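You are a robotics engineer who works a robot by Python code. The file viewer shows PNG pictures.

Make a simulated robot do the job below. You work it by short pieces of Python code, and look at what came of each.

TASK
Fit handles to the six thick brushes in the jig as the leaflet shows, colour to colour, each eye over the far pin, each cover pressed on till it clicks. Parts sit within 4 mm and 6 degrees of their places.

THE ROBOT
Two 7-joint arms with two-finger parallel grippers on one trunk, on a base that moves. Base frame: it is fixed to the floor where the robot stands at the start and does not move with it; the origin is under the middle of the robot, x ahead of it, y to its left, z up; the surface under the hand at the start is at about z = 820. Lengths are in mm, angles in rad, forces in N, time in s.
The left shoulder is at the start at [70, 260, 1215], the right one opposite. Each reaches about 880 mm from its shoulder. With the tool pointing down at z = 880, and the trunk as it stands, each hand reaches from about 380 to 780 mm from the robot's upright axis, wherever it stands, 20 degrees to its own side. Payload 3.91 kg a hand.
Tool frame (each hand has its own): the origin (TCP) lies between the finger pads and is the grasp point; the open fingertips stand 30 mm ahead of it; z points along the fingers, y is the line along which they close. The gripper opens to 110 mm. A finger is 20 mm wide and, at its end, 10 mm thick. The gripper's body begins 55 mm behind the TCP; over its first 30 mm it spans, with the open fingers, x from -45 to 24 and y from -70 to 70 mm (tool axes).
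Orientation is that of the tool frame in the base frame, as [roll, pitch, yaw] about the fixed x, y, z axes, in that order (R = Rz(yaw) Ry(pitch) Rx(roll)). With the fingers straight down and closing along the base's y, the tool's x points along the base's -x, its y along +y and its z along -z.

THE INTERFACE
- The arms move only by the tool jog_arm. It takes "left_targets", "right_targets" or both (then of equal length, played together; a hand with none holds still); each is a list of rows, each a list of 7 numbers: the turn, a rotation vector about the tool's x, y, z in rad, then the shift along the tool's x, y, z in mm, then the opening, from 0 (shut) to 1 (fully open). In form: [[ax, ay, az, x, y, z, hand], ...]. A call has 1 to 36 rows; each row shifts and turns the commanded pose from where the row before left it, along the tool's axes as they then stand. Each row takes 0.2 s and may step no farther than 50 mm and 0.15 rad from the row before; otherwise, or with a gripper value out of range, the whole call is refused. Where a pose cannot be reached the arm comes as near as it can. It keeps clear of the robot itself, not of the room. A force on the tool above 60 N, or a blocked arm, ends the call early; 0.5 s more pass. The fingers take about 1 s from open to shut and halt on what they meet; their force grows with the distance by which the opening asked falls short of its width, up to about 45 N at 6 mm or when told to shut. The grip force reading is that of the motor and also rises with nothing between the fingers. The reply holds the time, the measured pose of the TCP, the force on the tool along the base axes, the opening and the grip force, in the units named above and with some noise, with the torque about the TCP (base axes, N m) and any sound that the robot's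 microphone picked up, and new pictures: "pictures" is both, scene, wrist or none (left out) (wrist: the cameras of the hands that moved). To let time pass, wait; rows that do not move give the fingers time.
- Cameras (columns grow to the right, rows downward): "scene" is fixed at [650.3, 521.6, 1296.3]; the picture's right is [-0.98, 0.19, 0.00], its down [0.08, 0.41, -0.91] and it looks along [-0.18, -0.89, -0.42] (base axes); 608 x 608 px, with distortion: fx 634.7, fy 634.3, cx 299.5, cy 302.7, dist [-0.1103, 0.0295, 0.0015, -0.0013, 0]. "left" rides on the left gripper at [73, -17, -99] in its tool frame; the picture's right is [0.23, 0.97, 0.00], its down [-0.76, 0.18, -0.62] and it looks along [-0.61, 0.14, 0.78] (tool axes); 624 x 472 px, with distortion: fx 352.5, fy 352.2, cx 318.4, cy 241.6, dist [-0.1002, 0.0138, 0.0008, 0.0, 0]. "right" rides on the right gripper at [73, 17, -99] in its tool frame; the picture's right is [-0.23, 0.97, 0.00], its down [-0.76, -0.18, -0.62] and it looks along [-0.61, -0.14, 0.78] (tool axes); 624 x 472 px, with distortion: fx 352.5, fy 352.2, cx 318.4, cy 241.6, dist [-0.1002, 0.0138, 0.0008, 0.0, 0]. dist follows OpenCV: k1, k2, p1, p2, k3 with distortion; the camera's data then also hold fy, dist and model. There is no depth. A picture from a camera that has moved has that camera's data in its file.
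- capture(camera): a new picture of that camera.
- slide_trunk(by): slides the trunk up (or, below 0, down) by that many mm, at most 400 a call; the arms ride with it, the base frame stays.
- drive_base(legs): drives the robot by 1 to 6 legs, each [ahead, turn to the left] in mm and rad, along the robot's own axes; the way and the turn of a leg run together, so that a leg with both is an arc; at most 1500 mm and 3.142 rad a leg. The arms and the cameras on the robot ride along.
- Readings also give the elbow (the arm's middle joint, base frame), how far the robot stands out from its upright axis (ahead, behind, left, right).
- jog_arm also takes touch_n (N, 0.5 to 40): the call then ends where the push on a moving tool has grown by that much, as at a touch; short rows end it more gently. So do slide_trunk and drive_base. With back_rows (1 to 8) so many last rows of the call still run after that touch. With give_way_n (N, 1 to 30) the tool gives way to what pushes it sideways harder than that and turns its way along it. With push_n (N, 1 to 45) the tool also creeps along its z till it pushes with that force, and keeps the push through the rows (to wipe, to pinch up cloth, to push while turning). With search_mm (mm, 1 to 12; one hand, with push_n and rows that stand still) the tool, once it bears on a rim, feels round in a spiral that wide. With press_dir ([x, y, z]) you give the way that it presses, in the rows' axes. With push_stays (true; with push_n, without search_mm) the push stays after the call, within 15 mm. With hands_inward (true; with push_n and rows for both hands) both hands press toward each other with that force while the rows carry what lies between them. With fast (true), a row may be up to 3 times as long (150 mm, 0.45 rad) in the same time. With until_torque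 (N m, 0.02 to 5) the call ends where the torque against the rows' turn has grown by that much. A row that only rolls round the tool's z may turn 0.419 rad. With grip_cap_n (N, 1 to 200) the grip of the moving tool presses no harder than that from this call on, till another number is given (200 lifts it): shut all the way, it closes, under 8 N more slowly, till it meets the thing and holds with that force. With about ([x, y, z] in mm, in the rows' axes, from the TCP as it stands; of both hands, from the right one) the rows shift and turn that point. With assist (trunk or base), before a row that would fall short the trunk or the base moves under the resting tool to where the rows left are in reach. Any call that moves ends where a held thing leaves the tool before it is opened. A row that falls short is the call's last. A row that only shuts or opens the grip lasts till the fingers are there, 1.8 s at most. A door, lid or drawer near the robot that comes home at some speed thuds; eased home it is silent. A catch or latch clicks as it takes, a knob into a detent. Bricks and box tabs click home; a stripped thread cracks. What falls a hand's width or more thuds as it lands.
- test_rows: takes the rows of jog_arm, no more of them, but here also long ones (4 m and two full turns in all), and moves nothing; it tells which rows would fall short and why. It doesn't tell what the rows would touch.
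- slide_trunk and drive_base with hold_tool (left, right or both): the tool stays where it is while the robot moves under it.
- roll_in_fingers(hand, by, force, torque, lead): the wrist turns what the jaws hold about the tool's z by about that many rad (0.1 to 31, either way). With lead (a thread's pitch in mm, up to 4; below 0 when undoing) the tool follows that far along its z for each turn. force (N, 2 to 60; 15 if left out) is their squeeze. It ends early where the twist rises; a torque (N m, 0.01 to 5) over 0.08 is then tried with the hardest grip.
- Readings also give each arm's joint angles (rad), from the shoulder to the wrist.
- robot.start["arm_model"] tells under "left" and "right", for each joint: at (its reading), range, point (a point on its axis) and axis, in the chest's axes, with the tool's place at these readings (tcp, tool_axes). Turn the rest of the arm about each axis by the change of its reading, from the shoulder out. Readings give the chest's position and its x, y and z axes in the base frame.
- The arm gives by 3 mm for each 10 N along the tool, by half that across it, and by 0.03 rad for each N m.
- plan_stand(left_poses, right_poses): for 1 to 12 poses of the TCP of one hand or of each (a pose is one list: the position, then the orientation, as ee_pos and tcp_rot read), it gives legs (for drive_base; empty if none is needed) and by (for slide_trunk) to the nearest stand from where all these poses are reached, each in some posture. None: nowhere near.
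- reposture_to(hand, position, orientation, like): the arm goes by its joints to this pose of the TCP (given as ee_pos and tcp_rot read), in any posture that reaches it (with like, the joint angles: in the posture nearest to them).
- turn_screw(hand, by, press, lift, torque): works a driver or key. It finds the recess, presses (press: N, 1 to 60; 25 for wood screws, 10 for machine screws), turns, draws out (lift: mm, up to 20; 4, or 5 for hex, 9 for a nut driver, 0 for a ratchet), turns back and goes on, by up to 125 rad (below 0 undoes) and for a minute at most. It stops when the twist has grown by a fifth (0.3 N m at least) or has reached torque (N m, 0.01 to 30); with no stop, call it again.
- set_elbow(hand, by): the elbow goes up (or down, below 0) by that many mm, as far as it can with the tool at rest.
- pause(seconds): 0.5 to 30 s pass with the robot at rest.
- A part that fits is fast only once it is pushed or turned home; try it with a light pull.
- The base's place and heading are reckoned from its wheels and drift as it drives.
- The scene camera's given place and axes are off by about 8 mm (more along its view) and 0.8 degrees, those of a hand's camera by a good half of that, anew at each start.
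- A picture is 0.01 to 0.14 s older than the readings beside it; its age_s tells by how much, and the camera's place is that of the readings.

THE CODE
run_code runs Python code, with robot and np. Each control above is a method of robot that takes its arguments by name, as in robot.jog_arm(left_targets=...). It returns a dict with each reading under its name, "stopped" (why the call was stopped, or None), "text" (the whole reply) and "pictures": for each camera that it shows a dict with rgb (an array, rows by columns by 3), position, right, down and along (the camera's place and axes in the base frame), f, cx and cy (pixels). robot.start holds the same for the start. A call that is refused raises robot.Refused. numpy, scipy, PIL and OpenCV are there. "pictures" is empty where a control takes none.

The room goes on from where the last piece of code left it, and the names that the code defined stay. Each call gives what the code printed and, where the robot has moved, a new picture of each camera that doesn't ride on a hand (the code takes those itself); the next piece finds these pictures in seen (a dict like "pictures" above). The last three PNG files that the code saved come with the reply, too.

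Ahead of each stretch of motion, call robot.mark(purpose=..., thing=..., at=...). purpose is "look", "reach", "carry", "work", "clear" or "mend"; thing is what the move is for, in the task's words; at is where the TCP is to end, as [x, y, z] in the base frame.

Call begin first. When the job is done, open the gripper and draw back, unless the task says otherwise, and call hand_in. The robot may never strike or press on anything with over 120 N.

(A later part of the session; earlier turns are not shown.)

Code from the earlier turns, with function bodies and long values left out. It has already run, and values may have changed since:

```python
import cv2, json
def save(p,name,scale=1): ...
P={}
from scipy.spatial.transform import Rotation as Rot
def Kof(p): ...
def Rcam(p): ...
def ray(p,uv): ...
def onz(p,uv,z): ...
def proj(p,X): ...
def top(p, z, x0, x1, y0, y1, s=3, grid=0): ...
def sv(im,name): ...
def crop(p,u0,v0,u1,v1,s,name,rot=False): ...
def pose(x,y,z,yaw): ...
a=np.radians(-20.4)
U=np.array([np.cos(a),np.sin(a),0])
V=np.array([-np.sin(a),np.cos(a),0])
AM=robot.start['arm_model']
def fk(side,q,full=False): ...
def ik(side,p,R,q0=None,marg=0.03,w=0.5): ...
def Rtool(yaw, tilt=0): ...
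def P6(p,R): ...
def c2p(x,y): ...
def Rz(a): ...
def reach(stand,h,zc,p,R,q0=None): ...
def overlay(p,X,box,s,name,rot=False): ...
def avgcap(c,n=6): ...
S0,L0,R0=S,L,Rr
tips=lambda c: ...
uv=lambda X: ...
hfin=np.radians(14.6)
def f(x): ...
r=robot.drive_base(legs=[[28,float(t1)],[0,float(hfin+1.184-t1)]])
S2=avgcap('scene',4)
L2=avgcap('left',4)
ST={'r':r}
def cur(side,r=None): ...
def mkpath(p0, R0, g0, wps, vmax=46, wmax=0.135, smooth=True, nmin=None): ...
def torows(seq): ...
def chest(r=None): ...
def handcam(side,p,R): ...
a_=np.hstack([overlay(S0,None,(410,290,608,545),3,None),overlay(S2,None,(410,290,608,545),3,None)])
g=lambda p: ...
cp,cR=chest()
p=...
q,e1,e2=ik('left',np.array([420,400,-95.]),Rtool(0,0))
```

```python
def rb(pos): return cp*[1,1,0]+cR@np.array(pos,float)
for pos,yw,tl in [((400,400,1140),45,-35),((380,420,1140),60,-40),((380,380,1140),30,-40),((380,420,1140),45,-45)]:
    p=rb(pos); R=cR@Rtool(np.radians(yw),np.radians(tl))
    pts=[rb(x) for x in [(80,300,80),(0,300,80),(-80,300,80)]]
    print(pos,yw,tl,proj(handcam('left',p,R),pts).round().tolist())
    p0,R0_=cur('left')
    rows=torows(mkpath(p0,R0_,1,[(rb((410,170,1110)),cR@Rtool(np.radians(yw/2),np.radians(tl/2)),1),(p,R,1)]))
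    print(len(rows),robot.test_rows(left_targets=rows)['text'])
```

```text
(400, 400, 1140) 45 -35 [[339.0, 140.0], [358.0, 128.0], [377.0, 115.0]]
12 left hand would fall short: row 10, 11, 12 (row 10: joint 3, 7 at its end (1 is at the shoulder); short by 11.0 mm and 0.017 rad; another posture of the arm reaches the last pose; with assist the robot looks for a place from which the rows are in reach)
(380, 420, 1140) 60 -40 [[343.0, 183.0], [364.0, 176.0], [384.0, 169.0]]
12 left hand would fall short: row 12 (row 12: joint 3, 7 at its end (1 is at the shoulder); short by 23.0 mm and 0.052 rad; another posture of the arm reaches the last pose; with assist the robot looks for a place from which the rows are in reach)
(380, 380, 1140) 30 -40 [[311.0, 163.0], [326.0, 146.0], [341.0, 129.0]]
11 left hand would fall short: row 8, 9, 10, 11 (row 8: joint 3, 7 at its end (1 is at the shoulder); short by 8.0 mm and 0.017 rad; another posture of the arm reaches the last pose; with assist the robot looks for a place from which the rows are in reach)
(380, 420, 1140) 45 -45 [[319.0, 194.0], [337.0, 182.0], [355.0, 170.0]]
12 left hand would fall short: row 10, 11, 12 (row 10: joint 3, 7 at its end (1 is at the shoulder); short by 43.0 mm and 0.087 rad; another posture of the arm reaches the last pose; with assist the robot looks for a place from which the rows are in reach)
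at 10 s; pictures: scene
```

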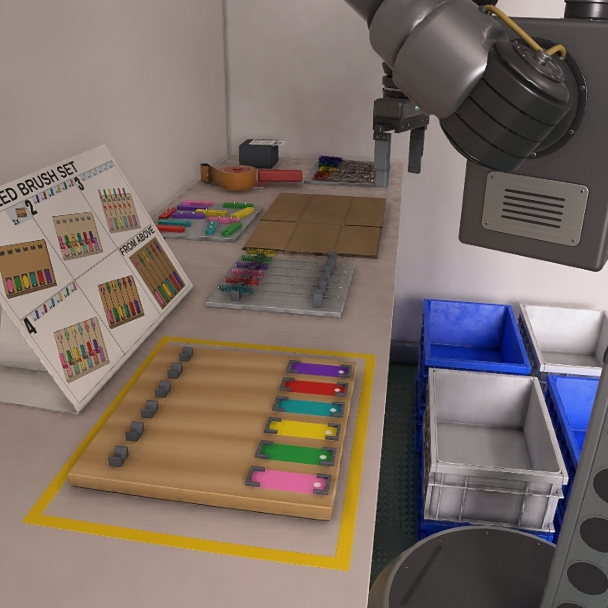

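```python
overlay(L2,None,(230,0,450,70),5.5,'a.png')
print(cp@U,cp@V)
print('foot',uv(onz(L2,[(256,33.5),(262,32)],0)).tolist())
for z in [100,115,130]: print('shelf low',z,uv(onz(L2,[(264,33.5),(350,16),(425,2)],z)).tolist())
X=onz(L2,[(325,0),(360,4.5),(395,0)],190); print(uv(X).tolist(),np.linalg.norm((X-cp)[:,:2],axis=1))
```

```text
159.79181539239448 -165.1595160249718
foot [[459.0, -521.0], [459.0, -502.0]]
shelf low 100 [[456.0, -482.0], [463.0, -246.0], [467.0, -46.0]]
shelf low 115 [[454.0, -479.0], [461.0, -247.0], [465.0, -49.0]]
shelf low 130 [[453.0, -477.0], [460.0, -247.0], [464.0, -53.0]]
[[408.0, -304.0], [434.0, -223.0], [440.0, -139.0]] [283.81493419 280.25619849 281.68927832]
at 10 s; pictures: a.png
```

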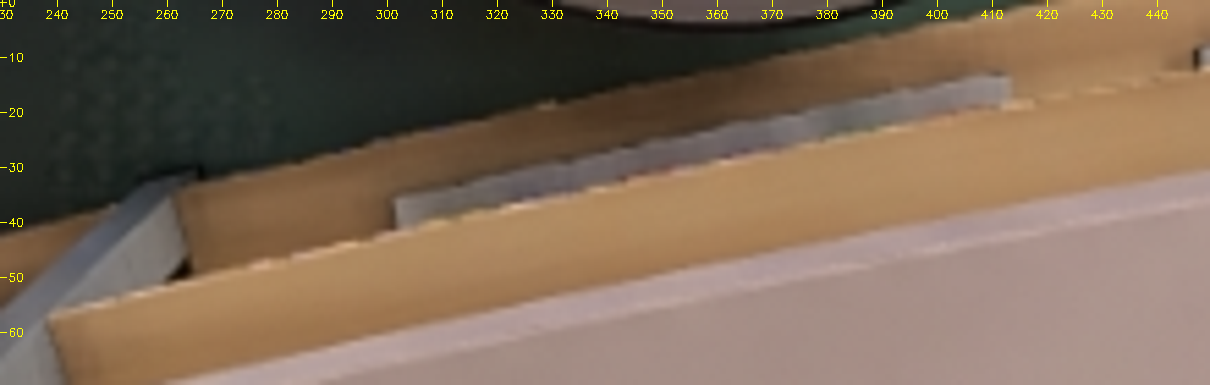

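```python
tcp_end=167*U-145*V+Rz(hfin)@np.array([365,-452,0])+[0,0,1164]
robot.mark(purpose='mend',thing='stand at the tray of handle halves, clear of the crates',at=[float(x) for x in tcp_end])
r=robot.drive_base(legs=[[-48,0],[0,float(a+0.798)],[50,0],[0,float(hfin-a)]])
ST['r']=r
print(r['text'])
cp,cR=chest(); print(cp@U,cp@V)
S3=avgcap('scene',4);L3=avgcap('left',4);R3=avgcap('right',4)
for p,n in((L3,'a.png'),(R3,'b.png')): crop(p,0,0,624,472,2,n,True)
```

```text
time: 15.1
left_ee_pos: [417.6, -142.5, 1078.1]
left_tcp_rot: [3.141, 0.0, -2.891]
left_contact_force: [0.7, -0.1, -0.2]
left_wrist_torque: [0.01, 0.03, 0.0]
left_grip_width: 110.0
left_grip_force: 0.1
left_joint angles: [2.157, -0.098, -1.656, 2.143, -1.117, 0.407, -2.402]
left_elbow: [425.3, 84.8, 1420.1]
right_ee_pos: [569.6, -542.1, 1163.2]
right_tcp_rot: [-3.142, 0.0, -2.893]
right_contact_force: [-0.4, 0.3, 0.5]
right_wrist_torque: [-0.05, -0.03, 0.02]
right_grip_width: 110.1
right_grip_force: 0.1
right_joint angles: [-0.124, 2.295, 0.272, 2.159, -1.192, 0.634, 2.435]
right_elbow: [367.8, -681.0, 1467.3]
trunk travel left (down, up): [-725.0, 215.0]
robot x, y, heading: [106.1, -194.0, 0.25]
stands out: [466.0, 284.0, 323.0, 621.0]
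chest position: [105.8, -193.4, 1214.2]
chest axes: [[0.9689, 0.2474, -0.0003], [-0.2474, 0.9689, -0.0002], [0.0003, 0.0003, 1.0]]
stops so far: 1
166.57826844028116 -144.39141416108376
at 15 s; pictures: scene, a.png, b.png
```

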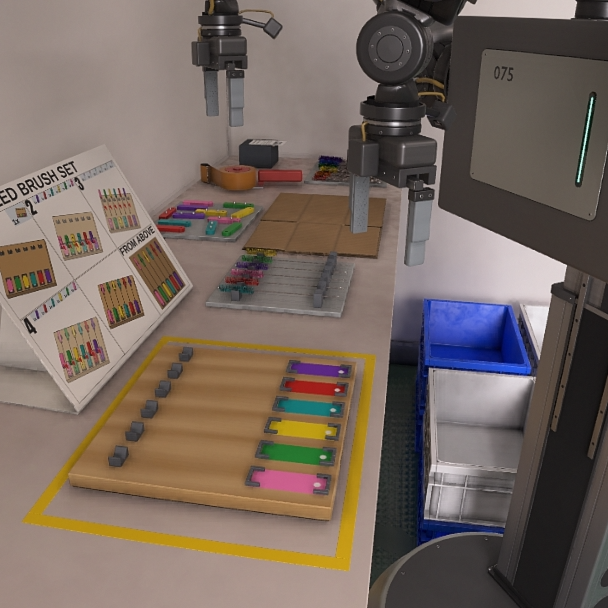

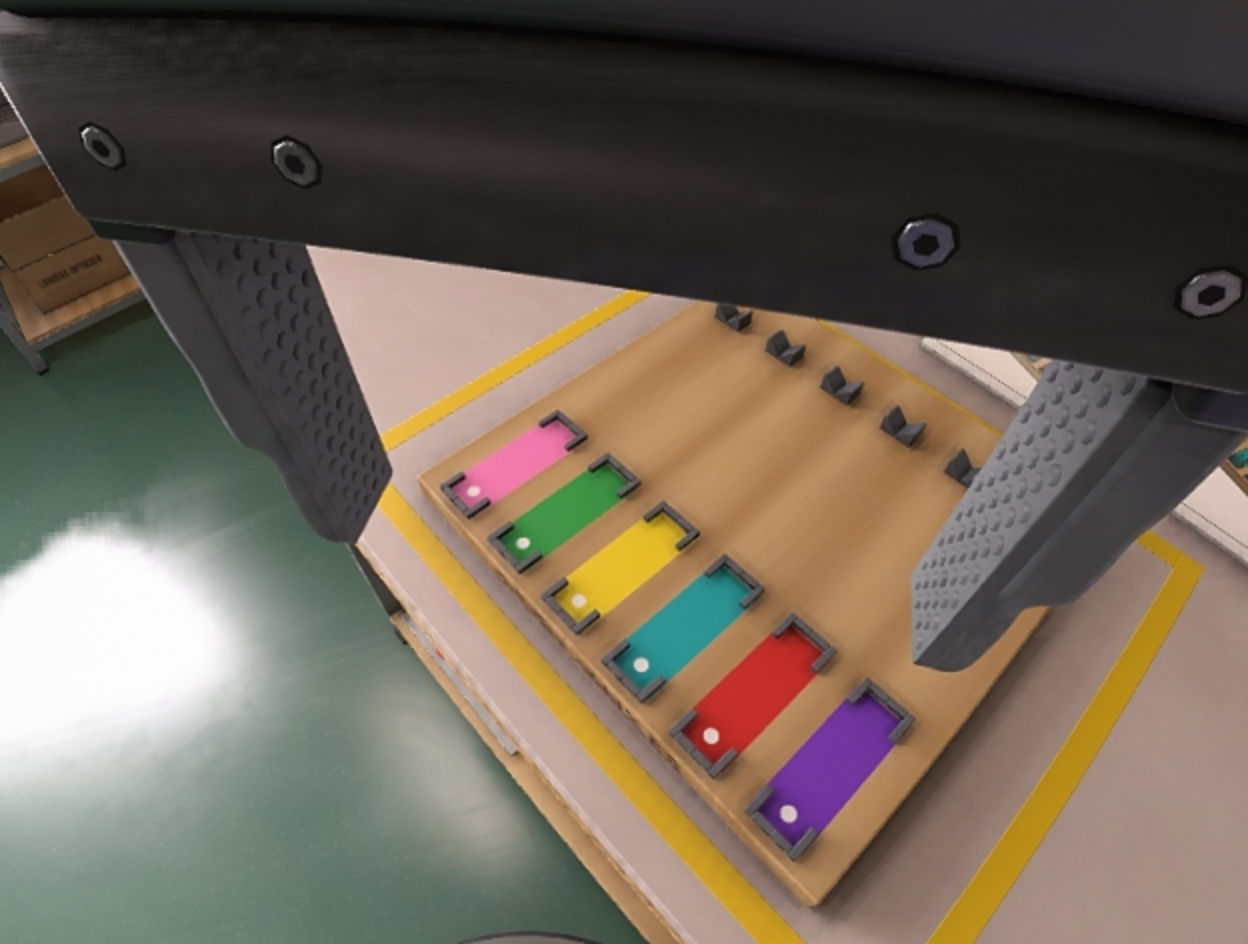

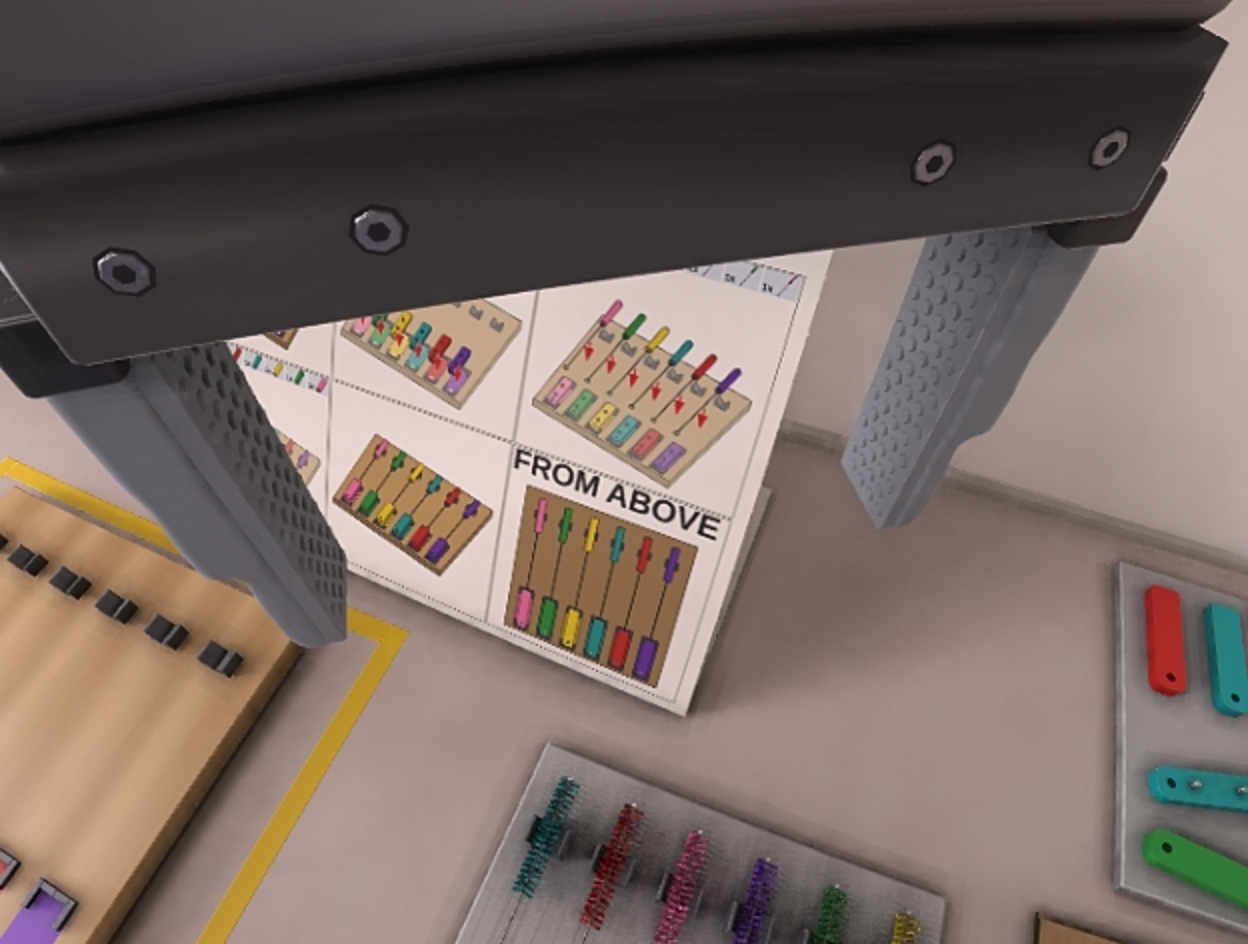

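```python
R3=avgcap('right',10); L3=avgcap('left',10)
crop(R3,205,110,470,350,5,'a.png',True)
sv(top(L3,845,420,820,-340,80,2.6,50),'b.png')
sv(top(R3,825,450,900,-1000,-500,2,50),'c.png')
```

```text
at 15 s; pictures: a.png, b.png, c.png
```

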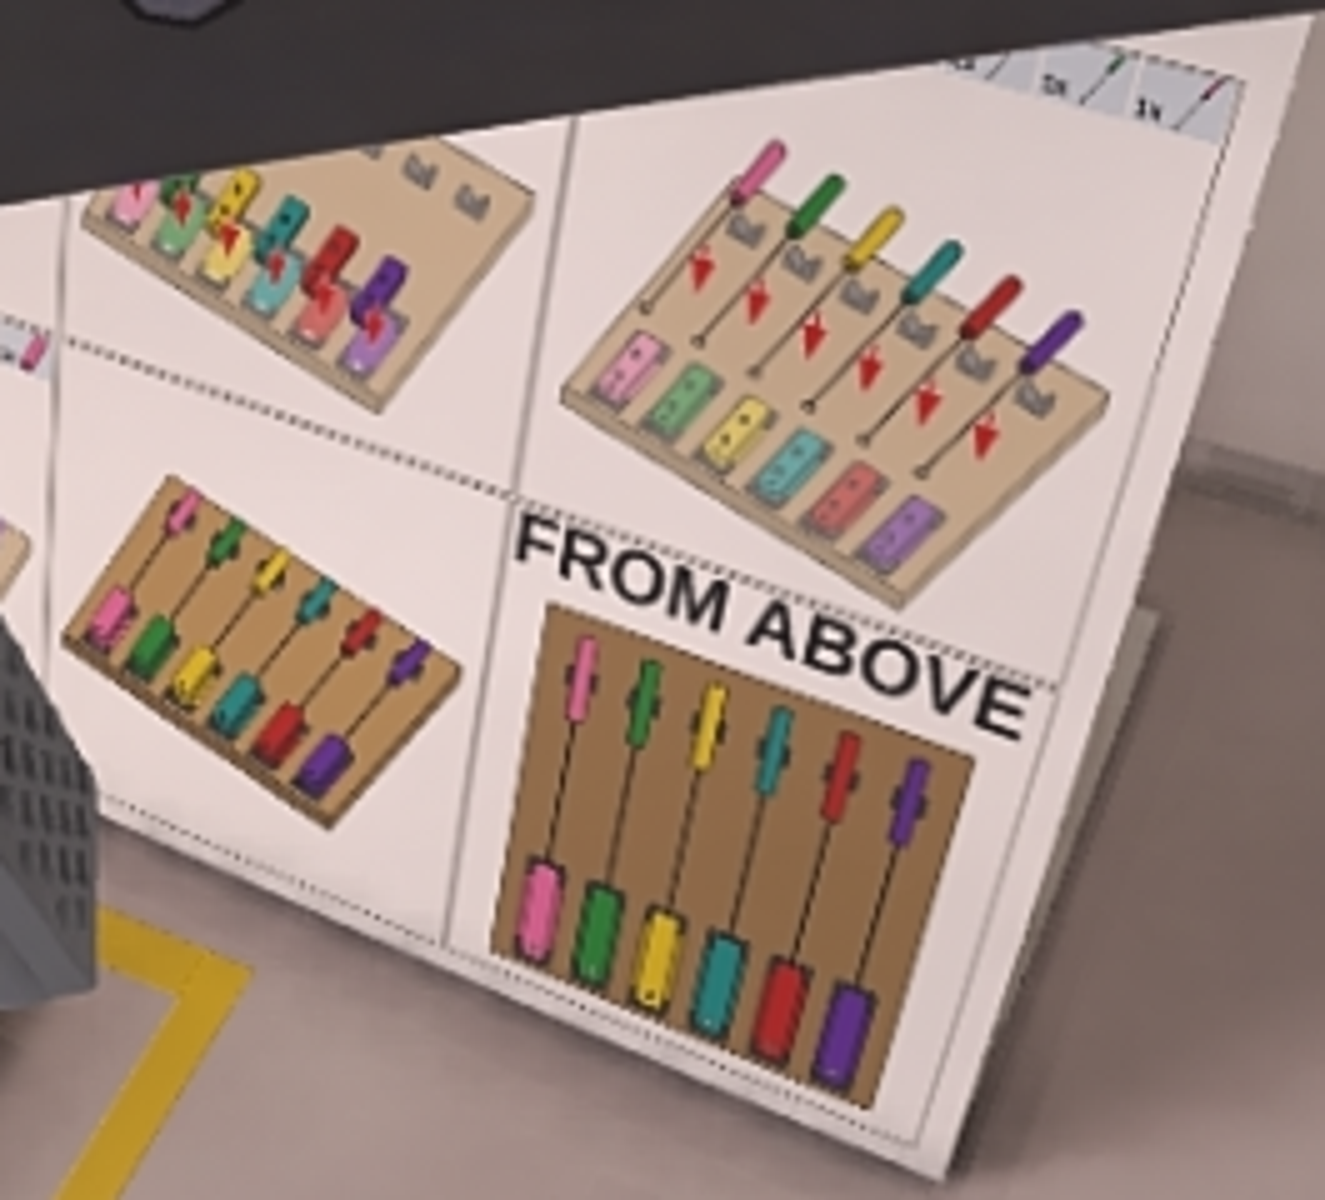

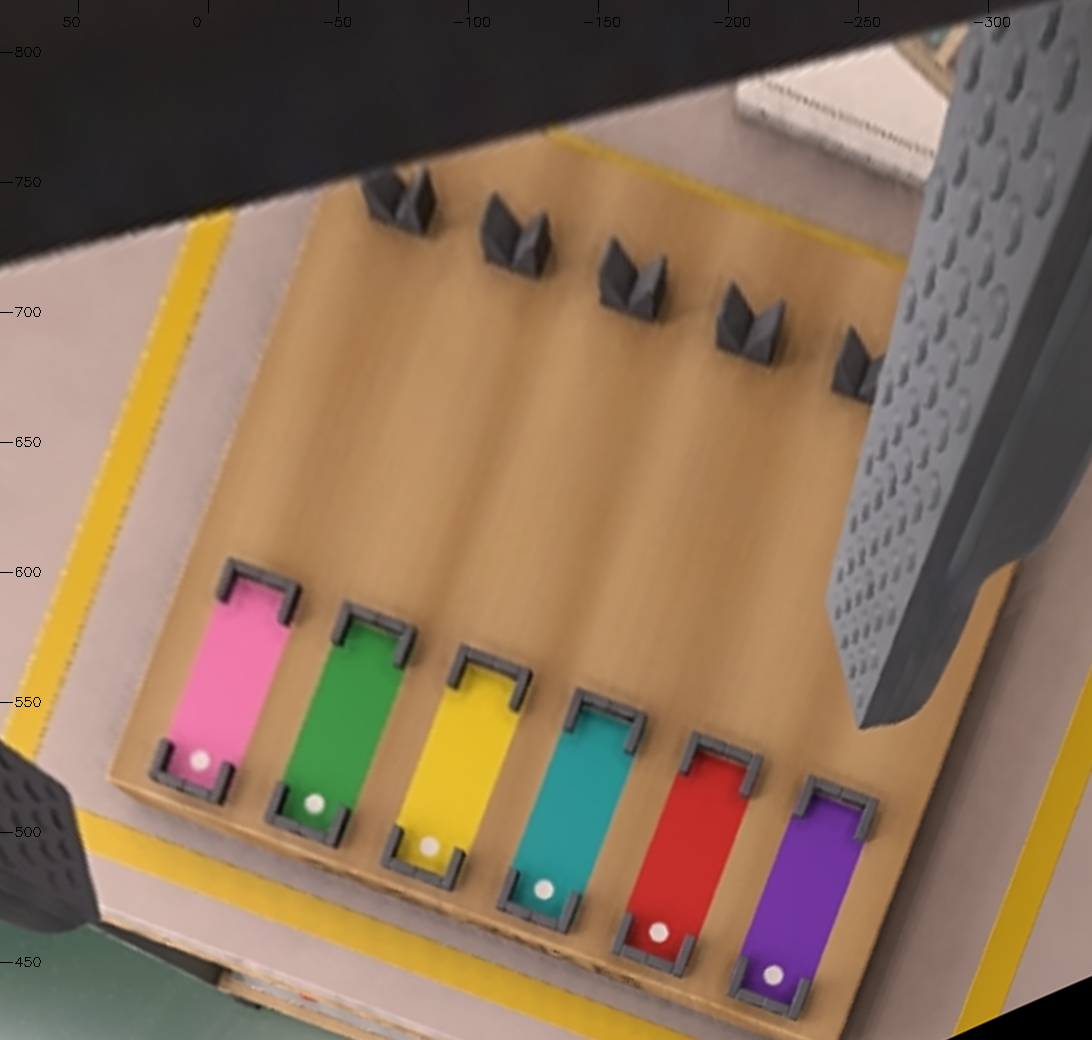

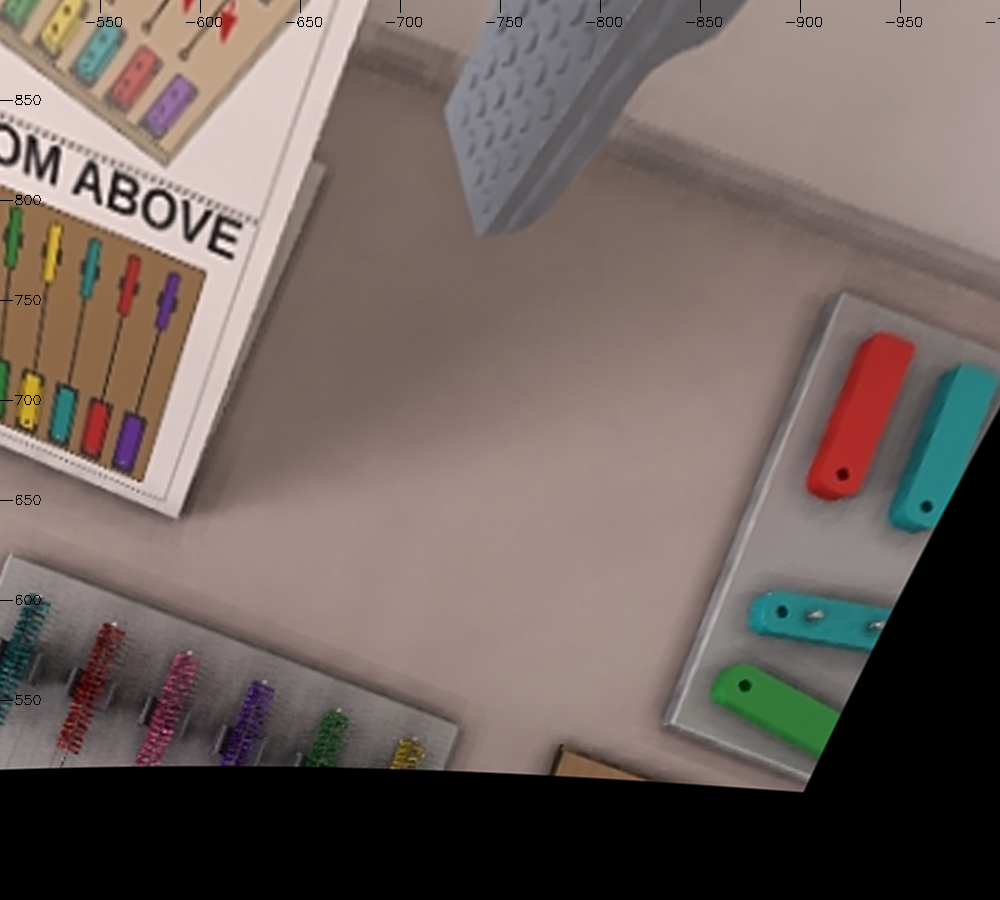

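```python
A0=np.radians(-20.4); RT=Rz(A0)
def T(u,v,z): return RT@np.array([u,v,z],float)
def iT(X): return np.array(X,float)@RT
def TR(yaw,tilt=0,roll=0): return Rtool(A0+np.radians(yaw),np.radians(tilt))@Rot.from_euler('x',np.radians(roll)).as_matrix()
dots=iT(onz(L3,(np.array([624,472])-0.5-np.array([(473.5,491),(523,543),(578.5,601),(641,665),(711,736),(788.5,814)])/2),845)); print(dots.round(1))
rng=np.random.default_rng(0)
def sols(side,p,R,zc,n=25):
    c=cp.copy(); c[2]=zc; out=[]
    m=AM[side]; lo,hi=np.array(m['range']).T
    for i in range(n):
        q,e1,e2=ik(side,cR.T@(p-c),cR.T@R,rng.uniform(lo,hi),w=0.3)
        if e1<1.5 and e2<0.006:
            el=iT(cR@fk(side,q,True)[2][3]+c); out.append((q,el))
    return sorted(out,key=lambda s:s[1][2])
np.set_printoptions(suppress=True,linewidth=170,precision=2)
for nm,p,R in [('rack teal y0',T(600,-280,870),TR(0)),('jig pur y0',T(600,-30,880),TR(0)),('jig pink y0',T(600,190,880),TR(0))]:
    for zc in [1064,1250]:
        print(nm,zc)
        ss=sols('right',p,R,zc,30)
        for q,el in ss[::max(1,len(ss)//7)]: print('   ',q,el.round())
```

```text
[[493.4 187.3 845. ]
 [493.2 140.  845. ]
 [492.9  92.8 845. ]
 [492.9  45.7 845. ]
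 [492.9  -1.5 845. ]
 [492.8 -48.5 845. ]]
rack teal y0 1064
rack teal y0 1250
    [ 1.75  0.95 -2.54  2.46 -0.9  -0.52 -2.83] [ 735. -428. 1267.]
jig pur y0 1064
    [ 2.31  0.24 -2.33  2.21 -0.75  0.29 -2.3 ] [ 650. -210. 1299.]
    [ 2.42  0.12 -2.54  2.21 -0.49  0.3  -2.28] [ 610. -188. 1330.]
jig pur y0 1250
    [ 1.65  0.32 -2.12  2.04 -1.06 -0.16 -2.45] [ 728. -187. 1264.]
    [ 1.68  0.3  -2.17  2.04 -1.01 -0.15 -2.45] [ 725. -181. 1274.]
    [ 1.84  0.16 -2.46  2.06 -0.7  -0.1  -2.39] [ 699. -141. 1327.]
jig pink y0 1064
    [ 1.85 -0.13 -1.78  1.21 -1.44  0.35 -2.77] [ 621.  -48. 1161.]
    [ 1.85 -0.13 -1.78  1.21 -1.44  0.35 -2.77] [ 621.  -48. 1161.]
    [ 1.85 -0.13 -1.78  1.21 -1.44  0.35 -2.77] [ 621.  -48. 1161.]
    [ 2.23 -0.3  -2.54  1.44 -0.42  0.75 -2.22] [ 542.  -42. 1261.]
jig pink y0 1250
    [ 0.6  -0.33 -0.44  1.3   0.   -1.98  1.15] [479. -80. 975.]
    [ 0.6  -0.33 -0.44  1.3   0.   -1.98  1.15] [479. -80. 975.]
    [ 0.6  -0.33 -0.44  1.3  -0.   -1.98  1.15] [479. -80. 975.]
    [ 0.6  -0.33 -0.44  1.3  -0.   -1.98  1.15] [479. -80. 975.]
    [ 0.6  -0.33 -0.44  1.3   0.   -1.98  1.15] [479. -80. 975.]
    [ 0.6  -0.33 -0.44  1.3   0.01 -1.98  1.15] [479. -80. 975.]
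    [ 1.75 -0.29 -2.45  1.24 -0.7   0.43 -2.45] [ 591.  -11. 1289.]
    [ 1.78 -0.32 -2.54  1.26 -0.6   0.46 -2.38] [ 583.   -6. 1298.]
at 15 s; pictures: none, as the robot has not moved
```

```python
def rodb(ax,t):
    K=np.zeros(ax.shape[:-1]+(3,3)); K[...,0,1]=-ax[...,2];K[...,0,2]=ax[...,1];K[...,1,0]=ax[...,2];K[...,1,2]=-ax[...,0];K[...,2,0]=-ax[...,1];K[...,2,1]=ax[...,0]
    return np.eye(3)+np.sin(t)[...,None,None]*K+(1-np.cos(t))[...,None,None]*(K@K)
def fkb(side,Q):
    m=AM[side]; n=len(Q); R=np.tile(np.eye(3),(n,1,1)); t=np.zeros((n,3)); pts=[];axs=[]
    for i in range(7):
        p=R@np.array(m['point'][i])+t; a0=np.array(m['axis'][i]); ax=R@(a0/np.linalg.norm(a0)); pts.append(p);axs.append(ax)
        Ri=rodb(ax,Q[:,i]-m['at'][i]); R=Ri@R; t=np.einsum('nij,nj->ni',Ri,t-p)+p
    return R@np.array(m['tcp'])+t,R@np.array(m['tool_axes']).T,np.stack(pts,1),np.stack(axs,1)
def ikb(side,p,R,Q,it=60,marg=0.02):
    lo,hi=np.array(AM[side]['range']).T; lo=lo+marg; hi=hi-marg; Q=np.clip(Q,lo,hi)
    for k in range(it):
        t,Rt,pts,axs=fkb(side,Q)
        e=np.c_[p-t,250*Rot.from_matrix(R@Rt.transpose(0,2,1)).as_rotvec()]
        J=np.concatenate([np.cross(axs,t[:,None]-pts),250*axs],2).transpose(0,2,1)
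        lam=0.02*np.sum(e*e,1)+20
        def step(J): return np.einsum('nji,nj->ni',J,np.linalg.solve(J@J.transpose(0,2,1)+lam[:,None,None]*np.eye(6),e[...,None])[...,0])
        dq=step(J); blk=((Q<=lo)&(dq<0))|((Q>=hi)&(dq>0))
        dq=step(J*(~blk)[:,None,:]); dq*=np.minimum(1,0.5/np.abs(dq).max(1).clip(1e-9))[:,None]
        Q=np.clip(Q+dq,lo,hi)
    t,Rt,pts,axs=fkb(side,Q)
    e=np.c_[p-t,250*Rot.from_matrix(R@Rt.transpose(0,2,1)).as_rotvec()]
    return Q,np.linalg.norm(e,axis=1),pts
def sols(side,p,R,zc,n=150,head=None,base=None):
    c=(cp if base is None else base).copy(); c[2]=zc; Rc=cR if head is None else Rz(A0+np.radians(head))
    lo,hi=np.array(AM[side]['range']).T
    Q,e,pts=ikb(side,Rc.T@(p-c),Rc.T@R,rng.uniform(lo,hi,(n,7)))
    ok=e<1; Q=Q[ok]; el=iT(pts[ok,3]@Rc.T+c); return Q,el,e.min()
def summ(nm,p,R,zc,**k):
    Q,el,em=sols('right',p,R,zc,**k); s=f'{nm:22s} z{zc}: '
    if not len(Q): print(s,'none',round(em)); return
    for lab,msk in [('q3<0,q7<0',(Q[:,2]<-0.9)&(Q[:,6]<0)),('q3<0,q7>0',(Q[:,2]<-0.9)&(Q[:,6]>0)),('A q7<0',(Q[:,2]>=-0.9)&(Q[:,6]<0)),('A q7>0',(Q[:,2]>=-0.9)&(Q[:,6]>0))]:
        if msk.any():
            q=Q[msk]; s+=f'\n      {lab} n{msk.sum()} '+' '.join(f'[{q[:,j].min():.1f},{q[:,j].max():.1f}]' for j in range(7))+f' elz[{el[msk,2].min():.0f},{el[msk,2].max():.0f}]'
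    print(s)
for zc in [1064,1215,1380]:
  for nm,p in [('rack teal',T(590,-280,870)),('rack yel',T(590,-475,870)),('jig pur',T(590,-48,880)),('jig pink',T(590,187,880))]:
    summ(nm,p,TR(0),zc)
```

```text
rack teal              z1064:  none 53
rack yel               z1064:  none 14
jig pur                z1064: 
      q3<0,q7<0 n18 [1.9,2.4] [0.1,0.5] [-2.5,-1.6] [2.3,2.3] [-1.4,-0.5] [0.2,0.3] [-2.3,-2.3] elz[1166,1335]
jig pink               z1064: 
      q3<0,q7<0 n14 [1.8,2.3] [-0.3,-0.1] [-2.5,-1.8] [1.3,1.5] [-1.4,-0.4] [0.3,0.7] [-2.7,-2.2] elz[1160,1267]
rack teal              z1215:  none 14
rack yel               z1215: 
      q3<0,q7>0 n30 [-1.1,1.8] [1.9,2.4] [-2.1,-0.9] [2.4,2.4] [-1.4,0.7] [-0.4,-0.3] [2.4,2.7] elz[1172,1360]
      A q7>0 n16 [1.5,2.9] [0.5,1.1] [1.9,2.2] [2.4,2.4] [-0.4,1.4] [-0.4,-0.3] [2.4,2.6] elz[1171,1355]
jig pur                z1215: 
      q3<0,q7<0 n13 [1.5,2.0] [0.2,0.4] [-2.5,-1.7] [2.2,2.2] [-1.4,-0.6] [-0.2,-0.1] [-2.4,-2.3] elz[1180,1335]
jig pink               z1215: 
      q3<0,q7<0 n21 [1.5,1.9] [-0.3,-0.1] [-2.5,-1.7] [1.1,1.4] [-1.4,-0.5] [-0.0,0.5] [-2.9,-2.3] elz[1178,1301]
rack teal              z1380: 
      A q7<0 n25 [-0.3,1.4] [-0.4,0.6] [-0.6,2.5] [2.1,2.1] [0.7,1.4] [-1.9,-0.7] [-2.8,-0.0] elz[1025,1276]
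      A q7>0 n14 [-0.3,-0.1] [-0.4,0.1] [0.0,0.9] [2.1,2.1] [-0.7,0.6] [-1.9,-1.8] [0.0,0.3] elz[1010,1019]
rack yel               z1380: 
      q3<0,q7>0 n12 [-0.1,1.3] [1.5,1.5] [-2.5,-1.1] [2.0,2.0] [-0.5,-0.3] [-0.5,-0.5] [2.4,2.4] elz[1327,1339]
      A q7<0 n30 [-0.4,0.5] [-0.2,0.3] [0.4,2.2] [2.0,2.0] [-1.4,1.4] [-2.0,-1.9] [-1.1,-0.2] elz[1002,1043]
      A q7>0 n31 [-0.9,2.9] [0.3,1.7] [-0.8,2.5] [2.0,2.0] [-1.4,1.4] [-0.7,-0.5] [2.1,2.9] elz[1162,1327]
jig pur                z1380: 
      q3<0,q7<0 n15 [1.0,1.5] [0.1,0.4] [-2.5,-1.5] [1.7,1.8] [-1.4,-0.6] [-0.6,-0.3] [-2.9,-2.5] elz[1178,1336]
      q3<0,q7>0 n7 [0.3,0.3] [0.3,0.3] [-0.9,-0.9] [1.8,1.8] [1.1,1.1] [-2.0,-2.0] [0.4,0.4] elz[1027,1027]
      A q7>0 n21 [0.0,0.3] [-0.4,0.2] [-0.9,0.3] [1.8,1.9] [-1.1,1.1] [-2.0,-1.9] [0.4,1.4] elz[1003,1027]
jig pink               z1380: 
      q3<0,q7<0 n29 [1.3,1.4] [-0.4,-0.3] [-2.5,-2.1] [0.7,0.9] [-1.1,-0.7] [0.1,0.4] [-3.0,-2.6] elz[1257,1297]
      q3<0,q7>0 n19 [0.9,1.1] [-0.3,-0.2] [-1.6,-0.9] [0.5,0.6] [-1.3,-1.3] [-0.9,-0.3] [2.6,2.9] elz[1182,1222]
      A q7>0 n42 [0.5,0.9] [-0.4,-0.2] [-0.8,-0.4] [0.6,1.0] [-1.2,0.7] [-1.6,-1.1] [0.5,2.5] elz[1086,1168]
at 15 s; pictures: none, as the robot has not moved
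```

```python
def famB(p,R,zc,n=40,head=None):
    c=cp.copy(); c[2]=zc; Rc=cR if head is None else Rz(A0+np.radians(head))
    Q0=np.c_[rng.uniform(1.3,2.5,n),rng.uniform(0,1.7,n),rng.uniform(-2.5,-1.6,n),rng.uniform(0.3,2.2,n),rng.uniform(-1.3,0,n),rng.uniform(0,1.3,n),rng.uniform(-2.8,2.8,n)]
    Q,e,pts=ikb('right',Rc.T@(p-c),Rc.T@R,Q0,it=50)
    m=(Q[:,0]>0.8)&(Q[:,2]<-0.9); ok=m&(e<1)
    return Q[ok],(e[m].min() if m.any() else 999)
def gp(c,R,depth=22): return c-depth*R[:,2]
tp={'teal_b':((864,-655),99),'pink_b':((851,-713),177),'yel_b':((900,-768),177),'green_b':((828,-834),185),'pur_b':((946,-732),4),'pur_b2':((946,-732),184),'red_b':((1005,-741),268),'red_b2':((1005,-741),88),
'pur_c':((961,-802),178),'pink_c':((959,-843),178),'teal_c':((962,-671),180),'red_c':((962,-625),180),'green_c':((815,-651),83),'yel_c':((815,-770),250)}
for zc in [1050,1120]:
    print('zc',zc)
    for k,((u,v),yw) in tp.items():
        sg=1 if np.cos(np.radians(yw+40))>0 else -1
        for t in range(0,65,5):
            R=TR(yw,sg*t); Q,em=famB(gp(T(u,v,833),R),R,zc,20)
            if len(Q): print('  ',k,yw,sg*t,Q[np.argmin(Q[:,3])]); break
        else: print('  ',k,'none',em)
```

```text
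zc 1050
   teal_b none 67.19560494060484
   pink_b 177 -15 [ 1.22  1.78 -1.11  1.04 -1.45  0.02 -1.63]
   yel_b 177 -20 [ 2.06  1.36 -2.4   0.12 -1.31  0.54 -2.06]
   green_b 185 -10 [ 0.9   1.59 -2.46  0.05  0.82  1.38 -0.25]
   pur_b 4 25 [ 1.85  1.29 -2.2   0.05 -1.23  0.63  1.03]
   pur_b2 184 -25 [ 2.01  1.37 -2.14  0.2  -1.26  0.4  -2.12]
   red_b none 65.85650443904687
   red_b2 none 58.74644661772885
   pur_c 178 -30 [ 1.58  1.36 -2.55  0.06 -0.48  1.07 -1.31]
   pink_c 178 -40 [ 1.43  1.5  -2.36  0.17 -0.11  0.95 -1.11]
   teal_c 180 -15 [ 1.89  1.17 -2.46  0.21 -1.27  0.69 -1.8 ]
   red_c 180 -10 [ 1.75  1.04 -2.55  0.08 -1.37  0.88 -1.8 ]
   green_c none 64.36099313311202
   yel_c none 17.788512746370206
zc 1120
   teal_b 99 0 [ 2.29  1.45 -2.53  0.82 -1.45  0.22 -0.21]
   pink_b 177 0 [ 1.91  1.38 -2.35  0.43 -1.44  0.43 -1.86]
   yel_b 177 -15 [ 1.5   1.33 -2.32  0.13 -1.04  0.88 -1.75]
   green_b 185 -5 [ 1.1   1.41 -2.51  0.07 -0.48  1.35 -1.4 ]
   pur_b 4 15 [ 1.52  1.25 -2.55  0.18 -0.77  1.04  1.63]
   pur_b2 184 -15 [ 1.51  1.25 -2.54  0.17 -0.77  1.04 -1.51]
   red_b none 68.8319089670126
   red_b2 none 67.16974996462527
   pur_c 178 -30 [ 1.18  1.4  -2.21  0.19 -0.24  0.94 -1.12]
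   pink_c none 9.766235785174306
   teal_c 180 -15 [ 1.61  1.22 -2.06  0.23 -1.19  0.52 -1.81]
   red_c 180 -10 [ 1.63  1.16 -1.99  0.25 -1.32  0.41 -1.8 ]
   green_c 83 0 [ 0.9   1.7  -1.07  1.19 -1.45  0.14  0.25]
   yel_c 250 5 [ 1.67  1.36 -2.35  0.2  -1.43  0.58  2.98]
at 15 s; pictures: none, as the robot has not moved
```

```python
for zc in [1050,1120,1200]:
  for head in [34.7,25]:
    print('zc',zc,'head',head)
    for v in [-48,-1,46,93,187]:
        s=''
        for t in [-45,-35,-25,-15,0,15,30,45]:
            R=TR(180,t); Q,em=famB(gp(T(525,v,855),R),R,zc,16,head)
            Q2,em2=famB(gp(T(525,v,905),R),R,zc,16,head)
            s+=f' {t}:'+('ok' if len(Q) else str(int(em)))+'/'+('ok' if len(Q2) else str(int(em2)))
        print('  v',v,s)
```

```text
zc 1050 head 34.7
  v -48  -45:27/20 -35:15/11 -25:7/3 -15:ok/ok 0:ok/ok 15:ok/ok 30:ok/ok 45:ok/ok
  v -1  -45:20/1 -35:ok/ok -25:ok/ok -15:ok/ok 0:ok/ok 15:ok/ok 30:ok/ok 45:ok/ok
  v 46  -45:25/9 -35:ok/ok -25:ok/ok -15:ok/ok 0:ok/ok 15:ok/ok 30:ok/ok 45:ok/ok
  v 93  -45:34/21 -35:ok/ok -25:ok/ok -15:ok/ok 0:ok/ok 15:ok/ok 30:ok/ok 45:ok/ok
  v 187  -45:60/53 -35:31/25 -25:4/1 -15:ok/ok 0:ok/ok 15:ok/ok 30:ok/ok 45:ok/ok
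zc 1050 head 25
  v -48  -45:29/9 -35:ok/ok -25:ok/ok -15:ok/ok 0:ok/ok 15:ok/ok 30:ok/ok 45:ok/ok
  v -1  -45:35/18 -35:ok/ok -25:ok/ok -15:ok/ok 0:ok/ok 15:ok/ok 30:ok/ok 45:ok/ok
  v 46  -45:45/30 -35:11/ok -25:ok/ok -15:ok/ok 0:ok/ok 15:ok/ok 30:ok/ok 45:ok/ok
  v 93  -45:58/46 -35:27/16 -25:ok/ok -15:ok/ok 0:ok/ok 15:ok/ok 30:ok/ok 45:ok/ok
  v 187  -45:89/85 -35:66/61 -25:44/40 -15:25/23 0:6/7 15:ok/ok 30:ok/ok 45:ok/ok
zc 1120 head 34.7
  v -48  -45:42/31 -35:9/15 -25:2/7 -15:ok/ok 0:ok/ok 15:ok/ok 30:ok/ok 45:ok/ok
  v -1  -45:40/27 -35:2/ok -25:ok/ok -15:ok/ok 0:ok/ok 15:ok/ok 30:ok/ok 45:ok/ok
  v 46  -45:42/30 -35:5/ok -25:ok/ok -15:ok/ok 0:ok/ok 15:ok/ok 30:ok/ok 45:ok/ok
  v 93  -45:48/38 -35:12/3 -25:ok/ok -15:ok/ok 0:ok/ok 15:ok/ok 30:ok/ok 45:ok/ok
  v 187  -45:69/63 -35:38/33 -25:9/5 -15:ok/ok 0:ok/ok 15:ok/ok 30:ok/ok 45:ok/ok
zc 1120 head 25
  v -48  -45:51/37 -35:13/ok -25:ok/ok -15:ok/ok 0:ok/ok 15:ok/ok 30:ok/ok 45:ok/ok
  v -1  -45:54/42 -35:17/5 -25:ok/ok -15:ok/ok 0:ok/ok 15:ok/ok 30:ok/ok 45:ok/ok
  v 46  -45:61/50 -35:26/16 -25:ok/ok -15:ok/ok 0:ok/ok 15:ok/ok 30:ok/ok 45:ok/ok
  v 93  -45:71/62 -35:38/30 -25:7/ok -15:ok/ok 0:ok/ok 15:ok/ok 30:ok/ok 45:ok/ok
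  v 187  -45:61/81 -35:62/68 -25:48/45 -15:27/26 0:7/6 15:ok/ok 30:ok/ok 45:ok/ok
zc 1200 head 34.7
  v -48  -45:56/49 -35:19/12 -25:ok/ok -15:ok/ok 0:ok/ok 15:ok/ok 30:ok/ok 45:ok/ok
  v -1  -45:54/47 -35:15/9 -25:ok/ok -15:ok/ok 0:ok/ok 15:ok/ok 30:ok/ok 45:ok/ok
  v 46  -45:54/48 -35:16/10 -25:ok/ok -15:ok/ok 0:ok/ok 15:ok/ok 30:ok/ok 45:ok/ok
  v 93  -45:58/53 -35:21/16 -25:ok/ok -15:ok/ok 0:ok/ok 15:ok/ok 30:ok/ok 45:ok/ok
  v 187  -45:53/71 -35:42/40 -25:12/10 -15:ok/ok 0:ok/ok 15:ok/ok 30:ok/ok 45:ok/ok
zc 1200 head 25
  v -48  -45:65/58 -35:26/20 -25:ok/ok -15:ok/ok 0:ok/ok 15:ok/ok 30:ok/ok 45:ok/ok
  v -1  -45:66/60 -35:29/23 -25:ok/ok -15:ok/ok 0:ok/ok 15:ok/ok 30:ok/ok 45:ok/ok
  v 46  -45:71/66 -35:35/30 -25:ok/ok -15:ok/ok 0:ok/ok 15:ok/ok 30:ok/ok 45:ok/ok
  v 93  -45:63/75 -35:45/42 -25:13/10 -15:ok/ok 0:ok/ok 15:ok/ok 30:ok/ok 45:ok/ok
  v 187  -45:99/48 -35:73/73 -25:49/49 -15:29/28 0:9/7 15:10/ok 30:11/ok 45:ok/ok
at 15 s; pictures: none, as the robot has not moved
```

```python
q_now=np.array(ST['r']['right_joint angles'])
def sweep(qa,qb,zc,n=11):
    c=cp.copy(); c[2]=zc
    Q=qa+(qb-qa)*np.linspace(0,1,n)[:,None]; t,Rt,pts,_=fkb('right',Q)
    for i in range(n):
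        R=cR@Rt[i]; p=cR@t[i]+c
        print('  tcp',iT(p).round(),'z',iT(R[:,2]),'cam',iT(p+R@[90,17,-105]).round(),'el',iT(cR@pts[i,3]+c).round())
for (u,v,z),yw,tl in [((840,-690,1080),177,-20),((800,-660,1080),120,-10),((760,-660,1080),100,0)]:
    R=TR(yw,tl); Q,em=famB(T(u,v,z),R,1214,60); print((u,v,z),yw,tl,len(Q),em)
    if len(Q):
        print(Q[np.argsort(Q[:,0])][::max(1,len(Q)//5)])
        qb=Q[np.argsort(Q[:,0])][len(Q)//2]; print('->',qb); sweep(q_now,qb,1214)
# leaflet corners
print(iT(onz(R3,[(624-686/2,472-715/2)],820)))
def tri(obs):
    Am=np.zeros((3,3)); b=np.zeros(3)
    for p,uv_ in obs:
        d=ray(p,uv_)[0]; M=np.eye(3)-np.outer(d,d); Am+=M; b+=M@p['position']
    X=np.linalg.solve(Am,b); return X,[ (proj(p,X)[0]-uv_).round(1) for p,uv_ in obs]
X,e=tri([(S3,(114.5,160.5)),(R3,(470-1245/5,350-80/5))]); print(iT(X),e)
```

```text
(840, -690, 1080) 177 -20 0 99.56830756360004
(800, -660, 1080) 120 -10 0 126.197136647937
(760, -660, 1080) 100 0 0 228.096073606017
[[ 809.17 -327.52  820.  ]]
[ 927.62 -323.7  1066.61] [array([-0.9, -1.1]), array([ 0.5, -2.7])]
at 15 s; pictures: none, as the robot has not moved
```

```python
def gridmap(z,zc,yw,tl,us,vs,n=14,head=None):
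    c=cp.copy(); c[2]=zc; Rc=cR if head is None else Rz(A0+np.radians(head))
    R=TR(yw,tl); G=np.array([T(u,v,z) for u in us for v in vs]); N=len(G)
    pp=np.repeat((G-c)@Rc,n,0); M=N*n; out={}
    for fam in 'BA':
        if fam=='B': Q0=np.c_[rng.uniform(1.0,2.5,M),rng.uniform(0,1.9,M),rng.uniform(-2.5,-1.2,M),rng.uniform(0.3,2.2,M),rng.uniform(-1.3,0,M),rng.uniform(0,1.3,M),rng.uniform(-2,1,M)]
        else: Q0=np.c_[rng.uniform(-1.1,0.6,M),rng.uniform(1.6,2.5,M),rng.uniform(-1,0.5,M),rng.uniform(0.3,2.2,M),rng.uniform(-1.3,0,M),rng.uniform(0,1.3,M),rng.uniform(-2,1,M)]
        Q,e,pts=ikb('right',pp,Rc.T@R,Q0,it=45)
        ok=(e<1)&(Q[:,5]>-1.2)&((Q[:,0]>0.8)&(Q[:,2]<-0.5) if fam=='B' else (Q[:,0]<=0.8)&(Q[:,1]>1.2))
        out[fam]=ok.reshape(N,n).any(1).reshape(len(us),len(vs))
    print('z',z,'zc',zc,'yaw',yw,'tilt',tl); print('     '+''.join(f'{int(v):5d}' for v in vs))
    for i,u in enumerate(us): print(f'{u:5d}'+''.join('   '+('B' if out['B'][i,j] else '.')+('A' if out['A'][i,j] else '.') for j in range(len(vs))))
us=list(range(950,500,-50)); vs=list(range(0,-900,-70))
for z,zc,tl in [(920,1120,0),(920,1120,-20),(920,1200,0),(920,1200,-20)]: gridmap(z,zc,180,tl,us,vs)
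```

```text
z 920 zc 1120 yaw 180 tilt 0
         0  -70 -140 -210 -280 -350 -420 -490 -560 -630 -700 -770 -840
  950   ..   B.   B.   BA   BA   BA   BA   BA   .A   .A   ..   ..   ..
  900   B.   B.   BA   BA   BA   BA   BA   .A   .A   .A   .A   ..   ..
  850   B.   B.   BA   BA   BA   BA   .A   .A   .A   .A   .A   .A   ..
  800   B.   B.   BA   BA   BA   BA   .A   .A   .A   .A   .A   .A   .A
  750   B.   BA   BA   BA   BA   BA   .A   .A   .A   BA   BA   .A   .A
  700   B.   B.   BA   BA   BA   .A   .A   BA   BA   BA   BA   BA   .A
  650   B.   B.   BA   BA   ..   ..   .A   BA   BA   BA   BA   BA   BA
  600   B.   B.   B.   ..   ..   ..   ..   .A   BA   BA   BA   BA   BA
  550   B.   B.   ..   ..   ..   ..   ..   ..   BA   BA   BA   BA   BA
z 920 zc 1120 yaw 180 tilt -20
         0  -70 -140 -210 -280 -350 -420 -490 -560 -630 -700 -770 -840
  950   B.   B.   BA   BA   BA   BA   BA   BA   BA   BA   BA   .A   ..
  900   B.   B.   BA   BA   BA   BA   BA   .A   BA   BA   BA   BA   ..
  850   B.   B.   BA   BA   BA   BA   .A   BA   BA   BA   BA   BA   .A
  800   B.   B.   BA   BA   BA   BA   .A   BA   BA   BA   BA   BA   BA
  750   B.   B.   BA   BA   BA   .A   .A   BA   BA   BA   BA   BA   BA
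  700   B.   B.   BA   ..   ..   ..   ..   BA   BA   BA   BA   BA   BA
  650   B.   B.   ..   ..   ..   ..   ..   ..   BA   BA   BA   BA   BA
  600   B.   B.   ..   ..   ..   ..   ..   ..   BA   BA   BA   BA   BA
  550   B.   ..   ..   ..   ..   ..   ..   ..   ..   .A   .A   .A   BA
z 920 zc 1200 yaw 180 tilt 0
         0  -70 -140 -210 -280 -350 -420 -490 -560 -630 -700 -770 -840
  950   ..   B.   B.   B.   BA   BA   BA   BA   BA   .A   ..   ..   ..
  900   B.   B.   B.   BA   BA   BA   BA   BA   BA   BA   .A   ..   ..
  850   B.   B.   BA   BA   BA   BA   BA   BA   .A   .A   BA   .A   ..
  800   B.   B.   BA   BA   BA   BA   BA   .A   BA   BA   BA   BA   BA
  750   B.   B.   BA   BA   BA   BA   .A   BA   BA   BA   BA   BA   BA
  700   B.   B.   BA   BA   BA   BA   BA   BA   BA   BA   BA   BA   BA
  650   B.   B.   BA   BA   BA   .A   BA   BA   BA   BA   BA   BA   BA
  600   B.   B.   B.   ..   ..   ..   ..   BA   BA   BA   BA   BA   BA
  550   B.   B.   ..   ..   ..   ..   ..   ..   BA   BA   BA   BA   BA
z 920 zc 1200 yaw 180 tilt -20
         0  -70 -140 -210 -280 -350 -420 -490 -560 -630 -700 -770 -840
  950   B.   B.   B.   BA   BA   BA   BA   BA   BA   BA   BA   B.   ..
  900   B.   B.   BA   BA   BA   BA   BA   BA   BA   BA   BA   BA   ..
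  850   B.   B.   BA   BA   BA   BA   BA   BA   BA   BA   BA   BA   BA
  800   B.   B.   BA   BA   BA   BA   BA   BA   BA   BA   BA   BA   BA
  750   B.   B.   BA   BA   BA   BA   BA   BA   BA   BA   BA   BA   BA
  700   B.   B.   B.   BA   ..   ..   BA   BA   BA   BA   BA   BA   BA
  650   B.   B.   B.   ..   ..   ..   ..   BA   BA   BA   BA   BA   BA
  600   B.   B.   ..   ..   ..   ..   ..   ..   BA   BA   BA   BA   BA
  550   B.   B.   ..   ..   ..   ..   ..   ..   .A   BA   BA   BA   BA
at 15 s; pictures: none, as the robot has not moved
```

```python
def test(wps,side='right',g0=1,**k):
    p0,R0_=cur(side); rows=torows(mkpath(p0,R0_,g0,wps,smooth=False,**k))
    t=robot.test_rows(**{side+'_targets':rows})['text']; print(len(rows),t); return t
big=dict(vmax=110,wmax=0.4)
test([(T(820,-660,980),TR(99,0),1)])
test([(T(820,-660,980),TR(99,0),1),(T(864,-655,855),TR(99,0),1),(T(850,-620,930),TR(110,0),1),(T(720,-300,930),TR(150,0),1),(T(525,46,900),TR(180,0),1)],**big)
test([(T(820,-660,980),TR(170,-20),1),(T(851,-713,855),TR(177,-10),1),(T(830,-640,930),TR(180,-10),1),(T(730,-300,930),TR(180,-10),1),(T(525,187,900),TR(180,-10),1)],**big)
test([(T(820,-660,980),TR(170,-20),1),(T(851,-713,855),TR(177,-10),1),(T(740,-600,900),TR(180,-10),1),(T(730,-300,900),TR(180,-10),1),(T(525,187,900),TR(180,-10),1)],**big)
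```

```text
9 every row is in reach
15 right hand would fall short: row 13, 14, 15 (row 13: joint 1, 2 at its end (1 is at the shoulder); short by 17.0 mm and 0.017 rad; the last pose is in reach with the trunk moved by 50.0 mm; with assist the robot looks for a place from which the rows are in reach)
18 right hand would fall short: row 15, 16, 17, 18 (row 15: joint 1, 2 at its end (1 is at the shoulder); short by 46.0 mm and 0.0 rad; another posture of the arm reaches the last pose; with assist the robot looks for a place from which the rows are in reach)
18 every row is in reach
at 15 s; pictures: scene
```

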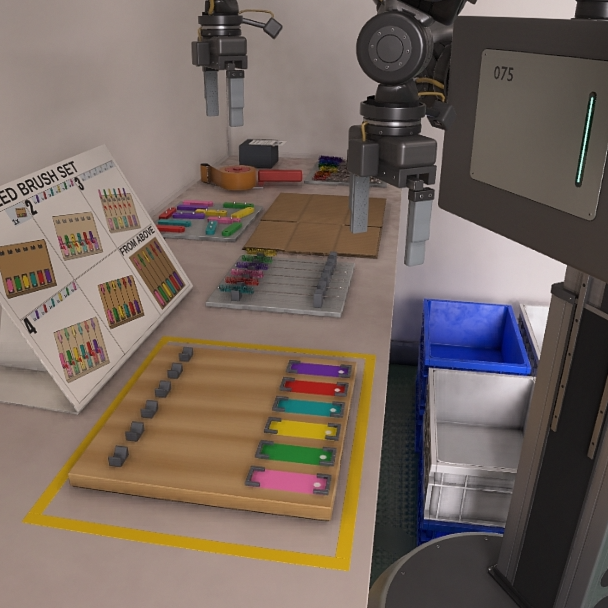

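```python
CMD={}
for s_ in('left','right'): CMD[s_]=cur(s_)+(1.0,)
def plan(side,wps,**k):
    p0,R0_,g0=CMD[side]; return mkpath(p0,R0_,g0,wps,**k)
def run(seqs,check=True,quiet=False,**kw):
    rows={s:torows(q) for s,q in seqs.items()}; n=max(len(v) for v in rows.values())
    for s in rows:
        while len(rows[s])<n: rows[s].append([0,0,0,0,0,0,rows[s][-1][6]])
    assert n<=36,n
    args={s+'_targets':v for s,v in rows.items()}
    if check:
        t=robot.test_rows(**args)['text']
        if 'every row is in reach' not in t or 'short' in t: print('NOT RUN:',t); return None
    r=robot.jog_arm(**args,**kw); ST['r']=r
    for s,q in seqs.items():
        pm,Rm=cur(s,r)
        CMD[s]=(pm,Rm,q[-1][2]) if r['stopped'] else q[-1]
        if not quiet: print(s,n,'rows t',r['time'],'at',iT(pm).round(1),'err',iT(pm-q[-1][0]).round(1),np.degrees(iT(Rot.from_matrix(Rm@q[-1][1].T).as_rotvec())).round(2),'F',iT(r[s+'_contact_force']).round(1),'grip',r[s+'_grip_width'],r[s+'_grip_force'],'q',np.array(r[s+'_joint angles']),'el',iT(r[s+'_elbow']).round(),'chest',r['chest position'][2])
    if r['stopped']: print('STOPPED',r['stopped'])
    extra=[l for l in r['text'].split('\n') if not l.startswith(('time','left_','right_','trunk travel','robot x','stands out','chest ','stops so far'))]
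    if extra: print('  |',' | '.join(extra))
    return r
def mark(purpose,thing,p): robot.mark(purpose=purpose,thing=thing,at=[round(float(x),1) for x in p])
lw=[(rb((420,170,1090)),cR@Rtool(np.radians(30)),1),(rb((380,400,1090)),cR@Rtool(np.radians(70)),1)]
hov=T(862,-665,965)
mark('reach','teal handle half with pins',hov)
r=run({'left':plan('left',lw),'right':plan('right',[(T(790,-560,1070),TR(75),1),(hov,TR(99),1)],vmax=38)})
if r:
    R4=avgcap('right',8); crop(R4,0,0,624,472,2,'a.png',True)
```

```text
left 14 rows t 18.6 at [ 252.9  400.9 1087.9] err [ 1.7 -0.3 -1.9] [ 0.11 -0.14 -0.24] F [-0.3 -0.1  0.4] grip 110.0 0.0 q [ 2.5   1.03 -2.29  2.29 -1.38  0.41 -2.37] el [  17.  446. 1376.] chest 1214.7
right 14 rows t 18.6 at [ 863.7 -664.4  964.3] err [ 1.7  0.6 -0.7] [0.05 0.04 0.04] F [-0.  -0.2 -0.6] grip 110.1 0.1 q [-0.43  1.94 -0.47  1.09 -0.82  0.7   0.24] el [ 640. -568. 1317.] chest 1214.7
  | left joints allow a turn about the tool's z of: [0.524, -5.236] | right joints allow a turn about the tool's z of: [3.142, -4.538]
at 19 s; pictures: scene, a.png
```

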